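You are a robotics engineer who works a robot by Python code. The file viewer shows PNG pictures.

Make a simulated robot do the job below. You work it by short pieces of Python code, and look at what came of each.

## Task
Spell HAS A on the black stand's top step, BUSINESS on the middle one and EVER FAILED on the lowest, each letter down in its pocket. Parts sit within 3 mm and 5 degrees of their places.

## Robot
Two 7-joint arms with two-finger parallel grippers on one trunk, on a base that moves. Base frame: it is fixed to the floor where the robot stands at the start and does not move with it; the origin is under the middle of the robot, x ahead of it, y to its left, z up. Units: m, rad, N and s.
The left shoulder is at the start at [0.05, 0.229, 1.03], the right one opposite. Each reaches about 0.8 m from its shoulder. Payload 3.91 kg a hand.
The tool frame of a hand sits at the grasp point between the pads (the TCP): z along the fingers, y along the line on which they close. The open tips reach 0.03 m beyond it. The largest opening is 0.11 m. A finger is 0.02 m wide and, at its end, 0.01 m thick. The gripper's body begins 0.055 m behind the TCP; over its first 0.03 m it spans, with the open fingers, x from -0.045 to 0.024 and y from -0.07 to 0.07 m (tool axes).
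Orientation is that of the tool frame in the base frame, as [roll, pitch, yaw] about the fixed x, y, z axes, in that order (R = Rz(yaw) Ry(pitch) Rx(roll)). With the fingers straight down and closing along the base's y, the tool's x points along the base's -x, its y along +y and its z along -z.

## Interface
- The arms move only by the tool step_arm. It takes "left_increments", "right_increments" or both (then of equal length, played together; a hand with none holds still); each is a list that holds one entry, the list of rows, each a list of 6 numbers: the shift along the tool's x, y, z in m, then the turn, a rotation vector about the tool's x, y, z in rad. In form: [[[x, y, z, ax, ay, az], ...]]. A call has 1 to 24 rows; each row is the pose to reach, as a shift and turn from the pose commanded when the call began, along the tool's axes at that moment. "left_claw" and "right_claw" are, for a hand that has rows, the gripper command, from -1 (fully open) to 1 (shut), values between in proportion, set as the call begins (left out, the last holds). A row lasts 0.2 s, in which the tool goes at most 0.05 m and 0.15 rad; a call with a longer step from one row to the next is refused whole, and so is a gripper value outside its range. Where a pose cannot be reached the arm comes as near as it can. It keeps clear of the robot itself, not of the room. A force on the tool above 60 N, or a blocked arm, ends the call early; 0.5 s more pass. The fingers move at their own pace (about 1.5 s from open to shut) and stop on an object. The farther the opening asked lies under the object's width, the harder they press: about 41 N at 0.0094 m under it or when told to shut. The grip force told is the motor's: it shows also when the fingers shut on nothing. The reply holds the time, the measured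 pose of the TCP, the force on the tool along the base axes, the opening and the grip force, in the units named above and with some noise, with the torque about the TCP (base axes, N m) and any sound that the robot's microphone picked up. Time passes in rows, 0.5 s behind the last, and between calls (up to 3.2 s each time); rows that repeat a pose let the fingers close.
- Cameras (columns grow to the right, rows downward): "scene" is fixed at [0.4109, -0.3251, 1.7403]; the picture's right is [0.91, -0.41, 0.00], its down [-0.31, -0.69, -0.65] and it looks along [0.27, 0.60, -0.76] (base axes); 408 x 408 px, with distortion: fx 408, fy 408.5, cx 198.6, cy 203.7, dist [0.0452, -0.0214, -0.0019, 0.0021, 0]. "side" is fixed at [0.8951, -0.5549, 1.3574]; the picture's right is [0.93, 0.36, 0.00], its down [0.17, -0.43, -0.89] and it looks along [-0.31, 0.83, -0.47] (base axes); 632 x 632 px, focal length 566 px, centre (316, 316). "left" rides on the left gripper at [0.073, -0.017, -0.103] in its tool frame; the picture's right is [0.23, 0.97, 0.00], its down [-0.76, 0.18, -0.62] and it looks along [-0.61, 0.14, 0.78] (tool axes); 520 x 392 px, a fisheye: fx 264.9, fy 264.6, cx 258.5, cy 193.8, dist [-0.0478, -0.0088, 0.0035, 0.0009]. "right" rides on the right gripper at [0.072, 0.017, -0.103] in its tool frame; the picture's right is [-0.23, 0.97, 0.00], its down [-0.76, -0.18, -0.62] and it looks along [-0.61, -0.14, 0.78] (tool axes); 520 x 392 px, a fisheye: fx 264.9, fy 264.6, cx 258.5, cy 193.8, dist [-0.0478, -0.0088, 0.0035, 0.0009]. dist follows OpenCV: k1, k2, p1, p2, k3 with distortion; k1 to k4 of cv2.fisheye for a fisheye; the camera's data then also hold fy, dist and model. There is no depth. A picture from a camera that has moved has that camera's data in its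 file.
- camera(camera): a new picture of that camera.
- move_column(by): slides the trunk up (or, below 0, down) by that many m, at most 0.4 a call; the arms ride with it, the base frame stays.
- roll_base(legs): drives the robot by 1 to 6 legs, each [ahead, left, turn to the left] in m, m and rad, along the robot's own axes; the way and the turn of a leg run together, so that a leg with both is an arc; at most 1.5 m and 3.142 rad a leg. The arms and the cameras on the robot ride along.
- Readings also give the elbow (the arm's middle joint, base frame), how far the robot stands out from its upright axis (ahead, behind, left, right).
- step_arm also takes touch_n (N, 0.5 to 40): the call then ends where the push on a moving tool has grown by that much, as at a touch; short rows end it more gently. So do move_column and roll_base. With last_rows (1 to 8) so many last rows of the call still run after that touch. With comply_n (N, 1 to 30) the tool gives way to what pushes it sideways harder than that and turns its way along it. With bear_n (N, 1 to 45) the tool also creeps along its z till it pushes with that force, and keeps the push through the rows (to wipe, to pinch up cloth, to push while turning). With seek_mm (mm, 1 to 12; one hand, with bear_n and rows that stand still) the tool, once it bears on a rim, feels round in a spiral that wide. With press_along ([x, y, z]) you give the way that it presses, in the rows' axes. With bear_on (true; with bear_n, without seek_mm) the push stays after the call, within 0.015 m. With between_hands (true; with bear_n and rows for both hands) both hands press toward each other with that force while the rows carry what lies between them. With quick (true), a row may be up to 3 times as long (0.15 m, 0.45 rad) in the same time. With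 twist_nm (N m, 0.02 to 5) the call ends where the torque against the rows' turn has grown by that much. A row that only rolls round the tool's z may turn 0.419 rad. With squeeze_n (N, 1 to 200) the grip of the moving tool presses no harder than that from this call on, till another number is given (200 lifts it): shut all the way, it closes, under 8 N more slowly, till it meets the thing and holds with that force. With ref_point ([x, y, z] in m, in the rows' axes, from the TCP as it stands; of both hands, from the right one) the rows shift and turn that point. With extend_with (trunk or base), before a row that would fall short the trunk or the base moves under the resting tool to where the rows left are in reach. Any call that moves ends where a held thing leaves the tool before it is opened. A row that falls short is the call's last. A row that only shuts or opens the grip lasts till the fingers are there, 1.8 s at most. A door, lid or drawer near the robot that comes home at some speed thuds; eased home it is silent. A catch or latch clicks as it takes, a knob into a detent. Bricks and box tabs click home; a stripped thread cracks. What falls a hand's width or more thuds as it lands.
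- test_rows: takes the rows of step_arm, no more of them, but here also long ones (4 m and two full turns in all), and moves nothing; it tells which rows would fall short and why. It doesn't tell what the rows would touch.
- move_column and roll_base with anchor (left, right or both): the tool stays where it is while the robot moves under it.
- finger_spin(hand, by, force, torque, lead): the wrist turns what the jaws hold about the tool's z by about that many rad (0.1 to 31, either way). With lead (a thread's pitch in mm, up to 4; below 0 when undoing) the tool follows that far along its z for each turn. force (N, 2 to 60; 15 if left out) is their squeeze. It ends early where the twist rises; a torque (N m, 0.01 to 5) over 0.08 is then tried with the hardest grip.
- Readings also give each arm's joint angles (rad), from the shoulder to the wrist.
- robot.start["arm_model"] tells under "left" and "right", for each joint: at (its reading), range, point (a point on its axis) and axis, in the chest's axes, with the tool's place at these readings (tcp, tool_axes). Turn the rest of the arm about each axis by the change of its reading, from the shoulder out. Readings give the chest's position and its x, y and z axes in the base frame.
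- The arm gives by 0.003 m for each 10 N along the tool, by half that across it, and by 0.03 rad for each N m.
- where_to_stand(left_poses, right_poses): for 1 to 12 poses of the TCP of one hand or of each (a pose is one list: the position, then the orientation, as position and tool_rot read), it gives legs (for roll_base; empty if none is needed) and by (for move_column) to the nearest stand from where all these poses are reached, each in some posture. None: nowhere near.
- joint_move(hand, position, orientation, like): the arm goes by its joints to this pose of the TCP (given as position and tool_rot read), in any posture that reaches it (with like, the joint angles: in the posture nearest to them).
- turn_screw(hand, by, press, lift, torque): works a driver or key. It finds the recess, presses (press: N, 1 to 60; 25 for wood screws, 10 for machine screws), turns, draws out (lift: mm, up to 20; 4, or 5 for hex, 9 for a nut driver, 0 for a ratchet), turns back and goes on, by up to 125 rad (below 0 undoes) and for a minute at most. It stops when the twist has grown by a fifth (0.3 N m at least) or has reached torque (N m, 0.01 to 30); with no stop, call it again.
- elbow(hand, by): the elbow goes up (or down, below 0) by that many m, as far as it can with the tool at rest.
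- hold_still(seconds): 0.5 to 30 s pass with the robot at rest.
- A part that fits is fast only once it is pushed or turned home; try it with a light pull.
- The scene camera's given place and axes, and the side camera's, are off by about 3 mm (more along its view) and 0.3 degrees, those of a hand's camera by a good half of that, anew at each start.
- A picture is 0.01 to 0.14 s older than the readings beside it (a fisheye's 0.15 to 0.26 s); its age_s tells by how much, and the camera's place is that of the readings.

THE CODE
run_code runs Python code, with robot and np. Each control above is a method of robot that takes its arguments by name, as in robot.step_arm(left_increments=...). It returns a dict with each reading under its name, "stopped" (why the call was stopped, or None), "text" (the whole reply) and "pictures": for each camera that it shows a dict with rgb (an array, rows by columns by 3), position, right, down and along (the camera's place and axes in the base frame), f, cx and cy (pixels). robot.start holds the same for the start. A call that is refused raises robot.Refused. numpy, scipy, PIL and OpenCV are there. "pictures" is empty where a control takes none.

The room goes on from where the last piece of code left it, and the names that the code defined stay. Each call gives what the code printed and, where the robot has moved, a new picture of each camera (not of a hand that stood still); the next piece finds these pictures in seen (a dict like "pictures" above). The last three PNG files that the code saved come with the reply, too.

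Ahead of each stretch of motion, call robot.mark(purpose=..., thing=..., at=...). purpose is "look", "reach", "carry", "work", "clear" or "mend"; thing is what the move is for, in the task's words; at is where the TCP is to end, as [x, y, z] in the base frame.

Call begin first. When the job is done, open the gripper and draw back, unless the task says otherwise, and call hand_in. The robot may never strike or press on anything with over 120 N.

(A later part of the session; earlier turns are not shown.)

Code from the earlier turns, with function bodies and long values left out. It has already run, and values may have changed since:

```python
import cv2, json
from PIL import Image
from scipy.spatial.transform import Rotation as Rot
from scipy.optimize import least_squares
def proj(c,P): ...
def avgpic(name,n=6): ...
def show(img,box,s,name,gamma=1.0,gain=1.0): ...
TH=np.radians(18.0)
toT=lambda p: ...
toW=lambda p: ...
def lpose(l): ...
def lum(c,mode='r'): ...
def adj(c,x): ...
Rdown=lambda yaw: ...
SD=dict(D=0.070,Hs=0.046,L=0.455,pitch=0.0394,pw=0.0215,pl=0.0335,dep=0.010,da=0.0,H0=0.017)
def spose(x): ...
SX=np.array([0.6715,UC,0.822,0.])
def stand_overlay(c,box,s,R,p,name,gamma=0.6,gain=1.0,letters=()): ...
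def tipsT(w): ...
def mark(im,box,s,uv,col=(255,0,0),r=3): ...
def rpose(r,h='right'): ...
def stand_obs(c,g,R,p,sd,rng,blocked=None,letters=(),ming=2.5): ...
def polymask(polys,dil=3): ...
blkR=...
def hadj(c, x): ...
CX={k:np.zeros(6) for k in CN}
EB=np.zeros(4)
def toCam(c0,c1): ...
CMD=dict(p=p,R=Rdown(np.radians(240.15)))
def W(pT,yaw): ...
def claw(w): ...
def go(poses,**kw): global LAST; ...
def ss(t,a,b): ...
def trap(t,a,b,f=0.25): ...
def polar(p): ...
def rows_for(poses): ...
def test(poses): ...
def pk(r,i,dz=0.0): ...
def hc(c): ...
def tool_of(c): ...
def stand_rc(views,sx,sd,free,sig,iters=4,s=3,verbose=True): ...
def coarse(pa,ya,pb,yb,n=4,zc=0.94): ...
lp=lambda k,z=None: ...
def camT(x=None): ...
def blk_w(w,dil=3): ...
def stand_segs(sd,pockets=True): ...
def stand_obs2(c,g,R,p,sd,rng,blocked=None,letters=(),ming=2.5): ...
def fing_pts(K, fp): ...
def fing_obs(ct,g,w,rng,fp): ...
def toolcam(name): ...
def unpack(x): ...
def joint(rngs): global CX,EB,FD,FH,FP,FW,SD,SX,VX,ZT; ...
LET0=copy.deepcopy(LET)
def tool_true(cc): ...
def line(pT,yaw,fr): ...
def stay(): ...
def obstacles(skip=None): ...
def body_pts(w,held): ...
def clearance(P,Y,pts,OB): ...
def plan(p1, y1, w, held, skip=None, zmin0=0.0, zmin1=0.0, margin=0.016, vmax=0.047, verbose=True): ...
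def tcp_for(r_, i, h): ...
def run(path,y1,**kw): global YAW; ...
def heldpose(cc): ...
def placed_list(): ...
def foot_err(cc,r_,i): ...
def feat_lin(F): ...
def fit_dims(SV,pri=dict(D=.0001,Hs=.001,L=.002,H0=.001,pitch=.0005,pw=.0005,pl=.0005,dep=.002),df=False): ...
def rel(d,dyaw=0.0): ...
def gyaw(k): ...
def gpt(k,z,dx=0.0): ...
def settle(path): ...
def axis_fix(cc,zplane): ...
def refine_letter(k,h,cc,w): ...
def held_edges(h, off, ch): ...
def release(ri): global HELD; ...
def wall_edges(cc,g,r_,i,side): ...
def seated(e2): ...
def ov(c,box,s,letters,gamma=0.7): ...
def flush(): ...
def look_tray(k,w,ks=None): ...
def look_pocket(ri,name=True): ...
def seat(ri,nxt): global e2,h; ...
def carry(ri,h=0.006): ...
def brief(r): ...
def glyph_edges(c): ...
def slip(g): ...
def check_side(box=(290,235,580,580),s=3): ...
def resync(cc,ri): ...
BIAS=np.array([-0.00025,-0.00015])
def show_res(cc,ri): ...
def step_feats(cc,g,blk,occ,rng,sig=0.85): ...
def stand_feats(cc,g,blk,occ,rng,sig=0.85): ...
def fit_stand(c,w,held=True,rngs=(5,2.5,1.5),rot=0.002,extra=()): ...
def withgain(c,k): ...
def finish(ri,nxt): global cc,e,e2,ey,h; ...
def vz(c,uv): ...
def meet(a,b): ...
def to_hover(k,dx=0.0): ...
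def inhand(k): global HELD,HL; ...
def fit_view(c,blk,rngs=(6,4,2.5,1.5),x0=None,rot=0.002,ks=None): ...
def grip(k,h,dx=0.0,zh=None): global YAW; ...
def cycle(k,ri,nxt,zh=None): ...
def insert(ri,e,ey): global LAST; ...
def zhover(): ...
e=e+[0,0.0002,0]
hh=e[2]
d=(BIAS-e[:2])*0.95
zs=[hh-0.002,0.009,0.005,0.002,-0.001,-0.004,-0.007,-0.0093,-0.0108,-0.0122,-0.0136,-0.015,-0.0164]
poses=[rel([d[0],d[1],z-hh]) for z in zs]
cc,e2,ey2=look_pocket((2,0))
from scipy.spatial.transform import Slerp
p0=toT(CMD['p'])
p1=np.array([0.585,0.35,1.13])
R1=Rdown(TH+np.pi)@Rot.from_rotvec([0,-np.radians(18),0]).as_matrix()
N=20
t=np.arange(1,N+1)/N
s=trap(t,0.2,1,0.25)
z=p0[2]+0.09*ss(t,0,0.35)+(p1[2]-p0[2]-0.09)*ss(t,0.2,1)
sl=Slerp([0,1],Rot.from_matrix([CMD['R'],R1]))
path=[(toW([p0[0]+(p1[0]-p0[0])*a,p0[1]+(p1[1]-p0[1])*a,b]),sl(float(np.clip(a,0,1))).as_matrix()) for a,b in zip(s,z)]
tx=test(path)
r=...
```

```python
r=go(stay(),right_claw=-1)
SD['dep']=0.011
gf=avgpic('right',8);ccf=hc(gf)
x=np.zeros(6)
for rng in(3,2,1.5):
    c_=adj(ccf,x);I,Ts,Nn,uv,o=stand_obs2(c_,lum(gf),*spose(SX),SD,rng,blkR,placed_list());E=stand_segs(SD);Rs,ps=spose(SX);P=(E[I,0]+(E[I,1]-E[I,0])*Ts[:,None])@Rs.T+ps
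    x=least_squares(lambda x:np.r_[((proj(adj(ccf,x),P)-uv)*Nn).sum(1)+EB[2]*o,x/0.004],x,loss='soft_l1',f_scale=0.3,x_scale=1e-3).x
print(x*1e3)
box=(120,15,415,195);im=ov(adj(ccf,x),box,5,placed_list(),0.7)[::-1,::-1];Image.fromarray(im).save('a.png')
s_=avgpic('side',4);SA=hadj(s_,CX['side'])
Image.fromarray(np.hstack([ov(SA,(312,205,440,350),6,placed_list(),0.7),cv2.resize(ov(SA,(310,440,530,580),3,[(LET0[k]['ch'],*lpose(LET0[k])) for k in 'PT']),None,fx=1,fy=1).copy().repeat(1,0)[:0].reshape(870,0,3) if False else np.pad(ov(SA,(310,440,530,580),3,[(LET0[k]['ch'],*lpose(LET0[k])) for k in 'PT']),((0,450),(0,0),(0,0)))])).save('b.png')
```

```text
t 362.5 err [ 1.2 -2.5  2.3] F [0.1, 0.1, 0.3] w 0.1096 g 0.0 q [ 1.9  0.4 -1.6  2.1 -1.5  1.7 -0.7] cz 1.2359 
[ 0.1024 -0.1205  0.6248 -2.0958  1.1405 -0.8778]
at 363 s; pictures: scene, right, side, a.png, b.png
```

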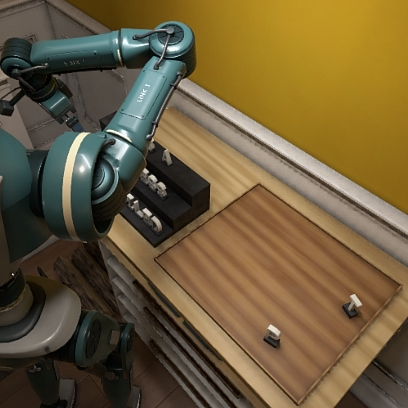

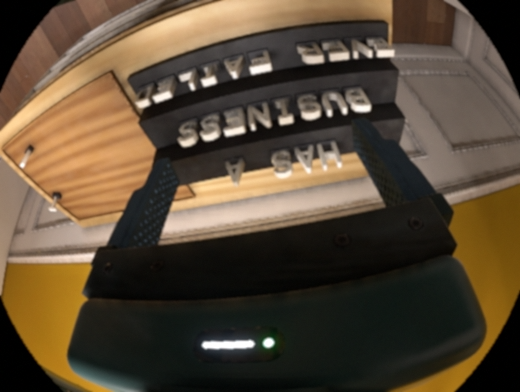

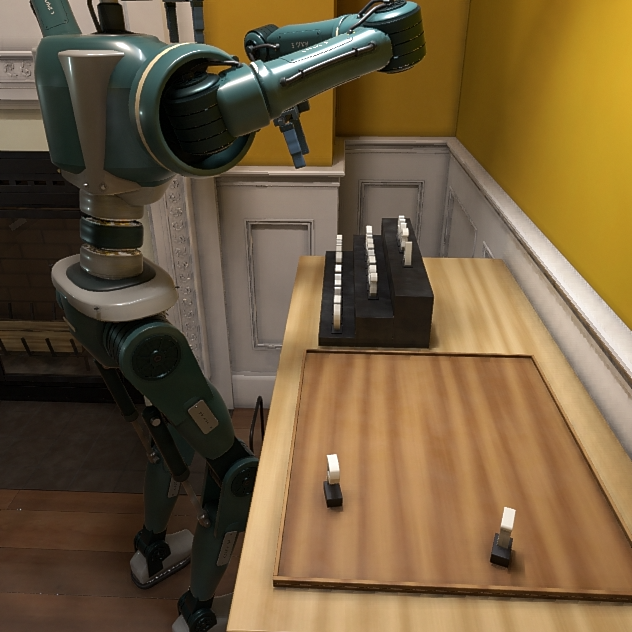

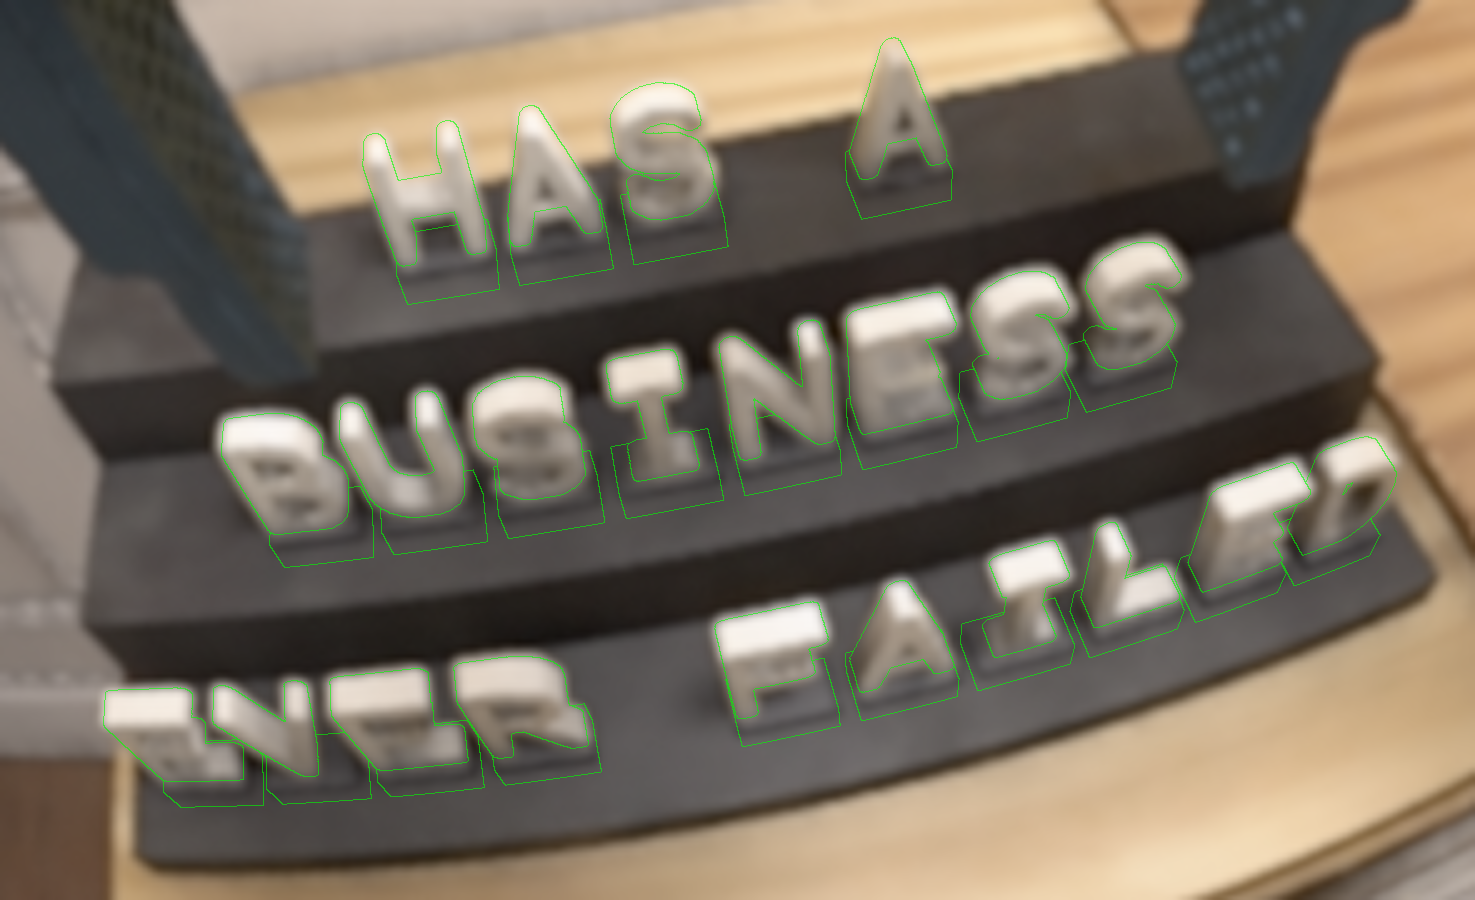

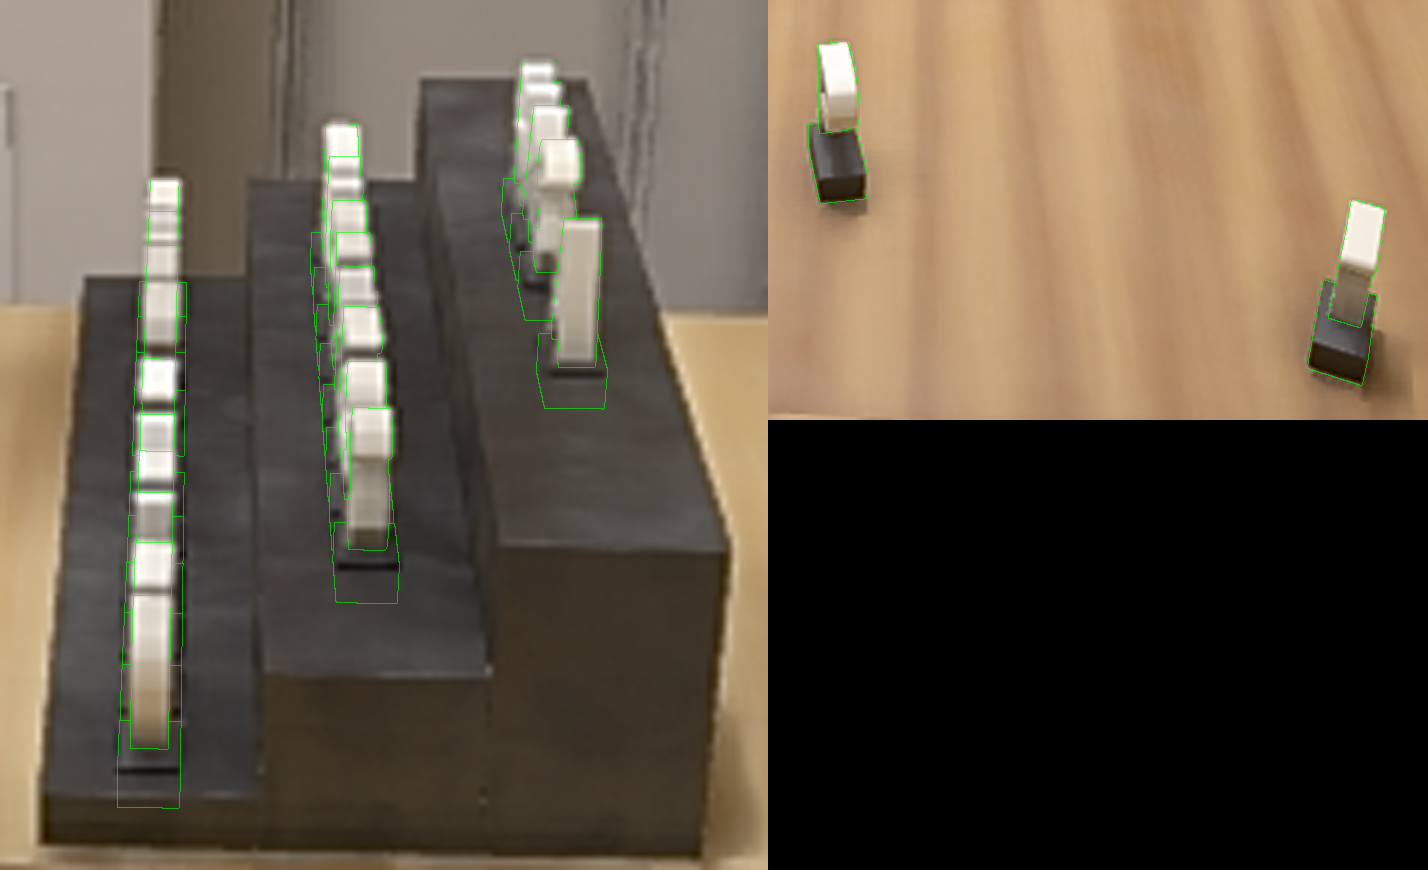

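```python
from PIL import Image
for c in ("side","scene"):
    r = robot.camera(camera=c)
    im = r["pictures"][c]["rgb"]
    Image.fromarray(np.asarray(im).astype(np.uint8)).resize((1264,1264), Image.LANCZOS).save(f"final_{c}.png")
print(r["text"][:1500])
```

```text
taken
at 363 s; pictures: final_side.png, final_scene.png
```

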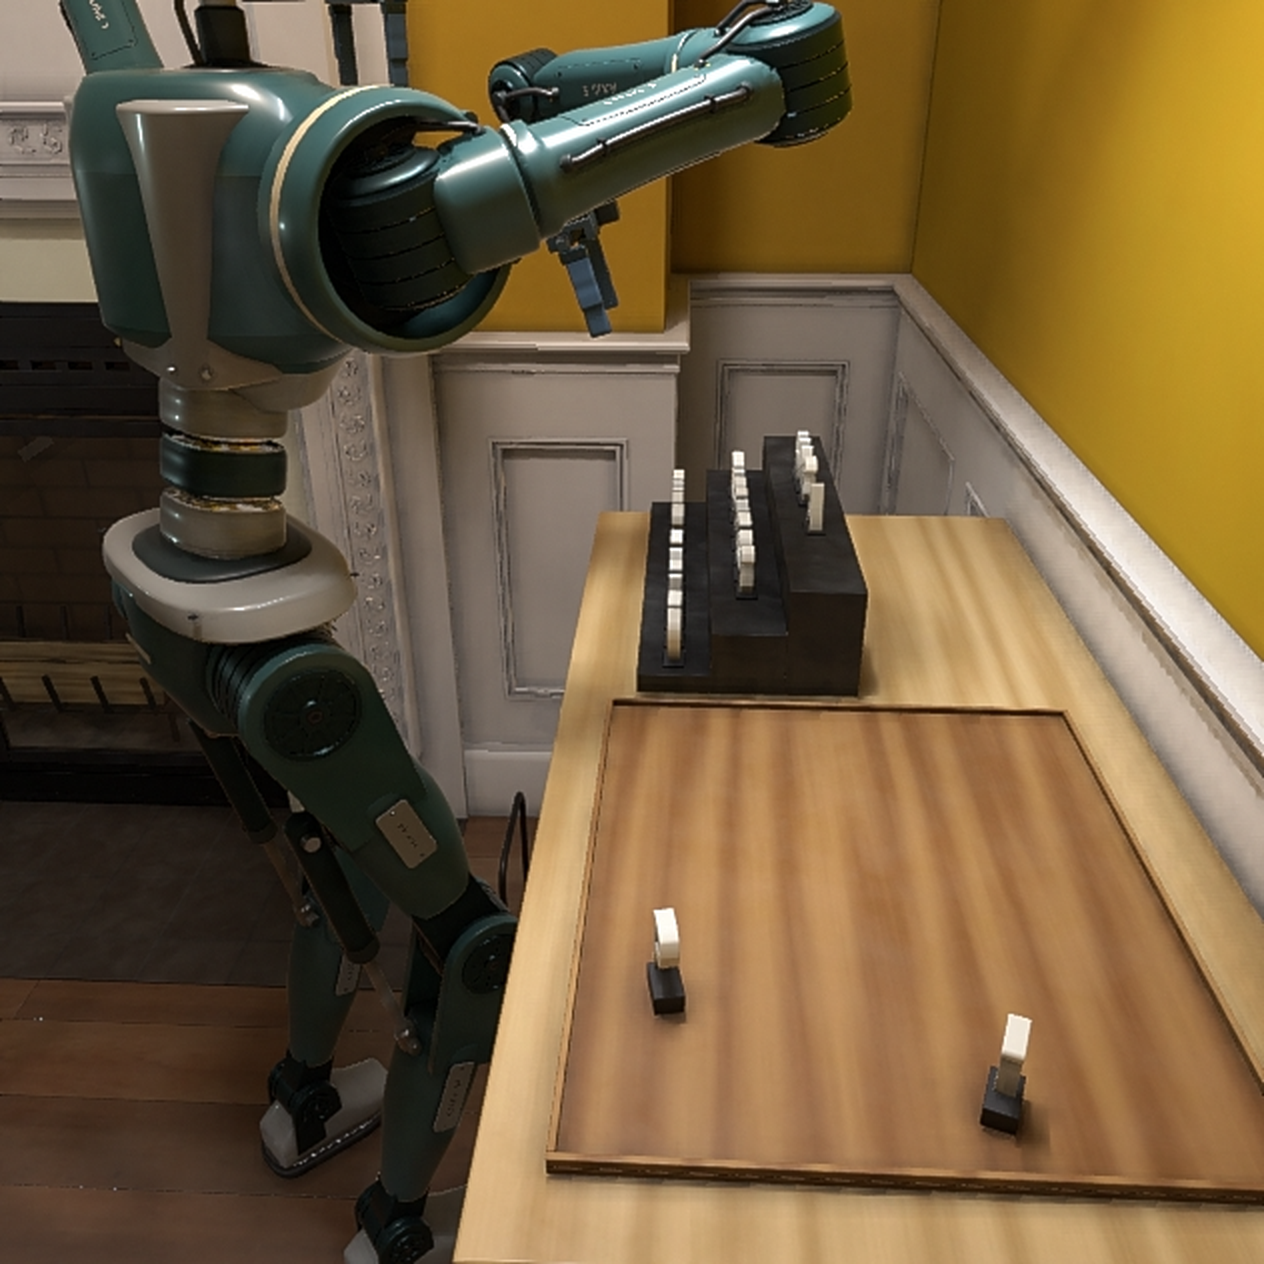

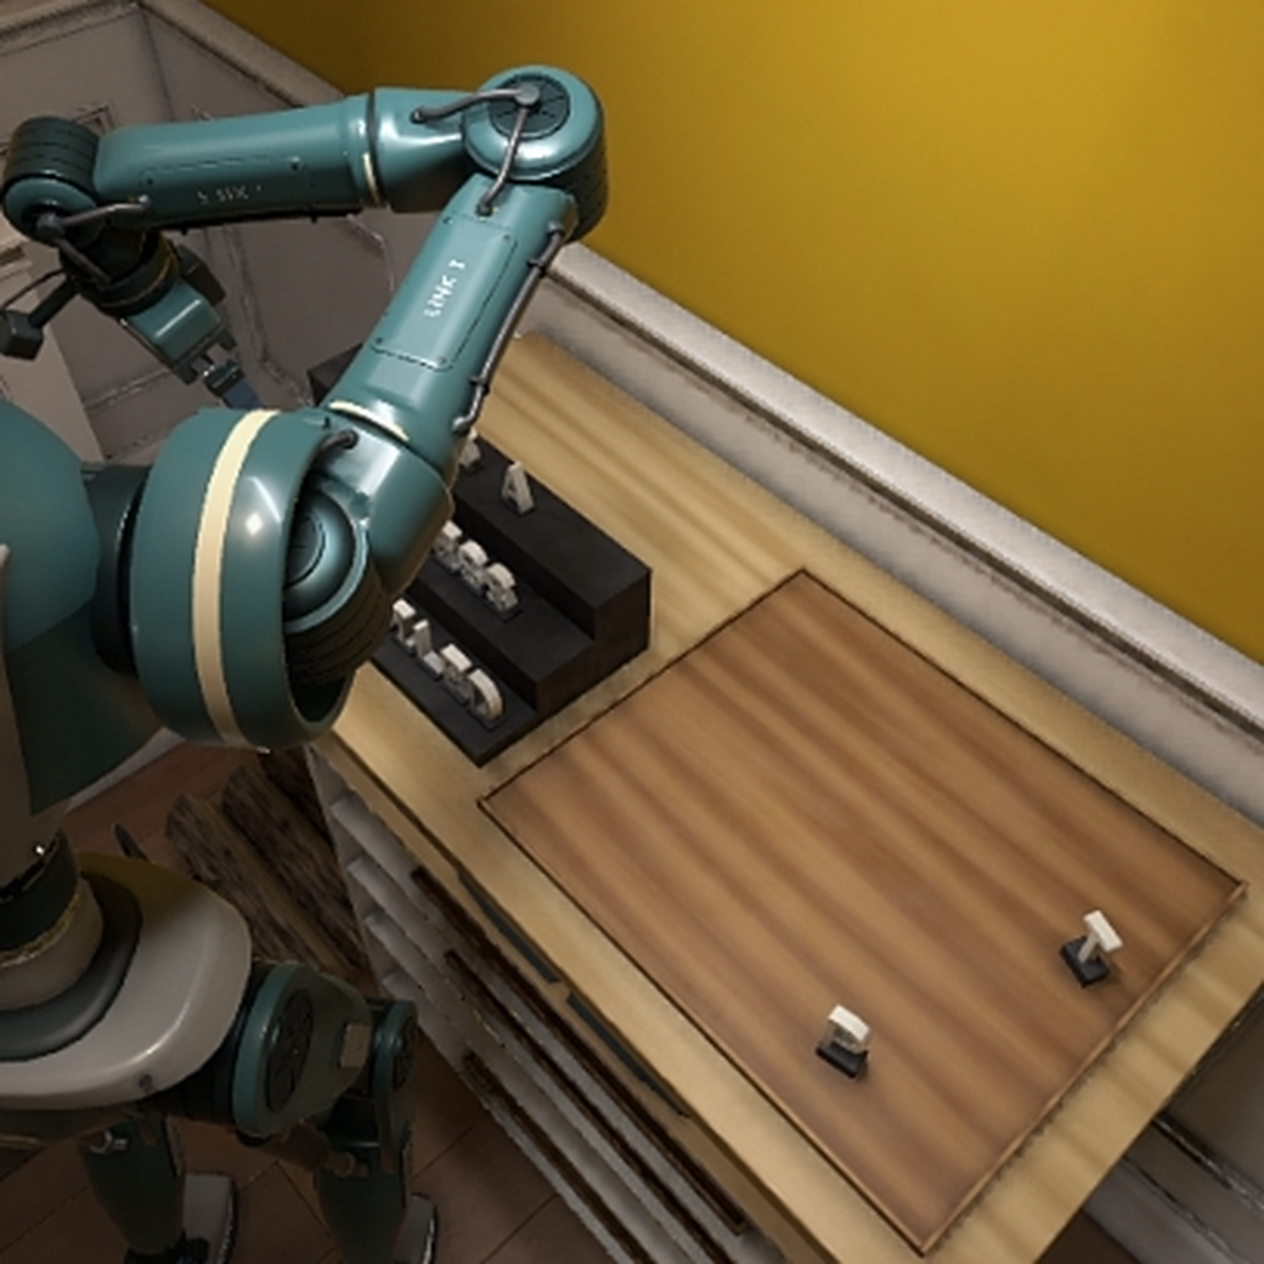

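Request:
hand_in()

```text
Handed in.
```

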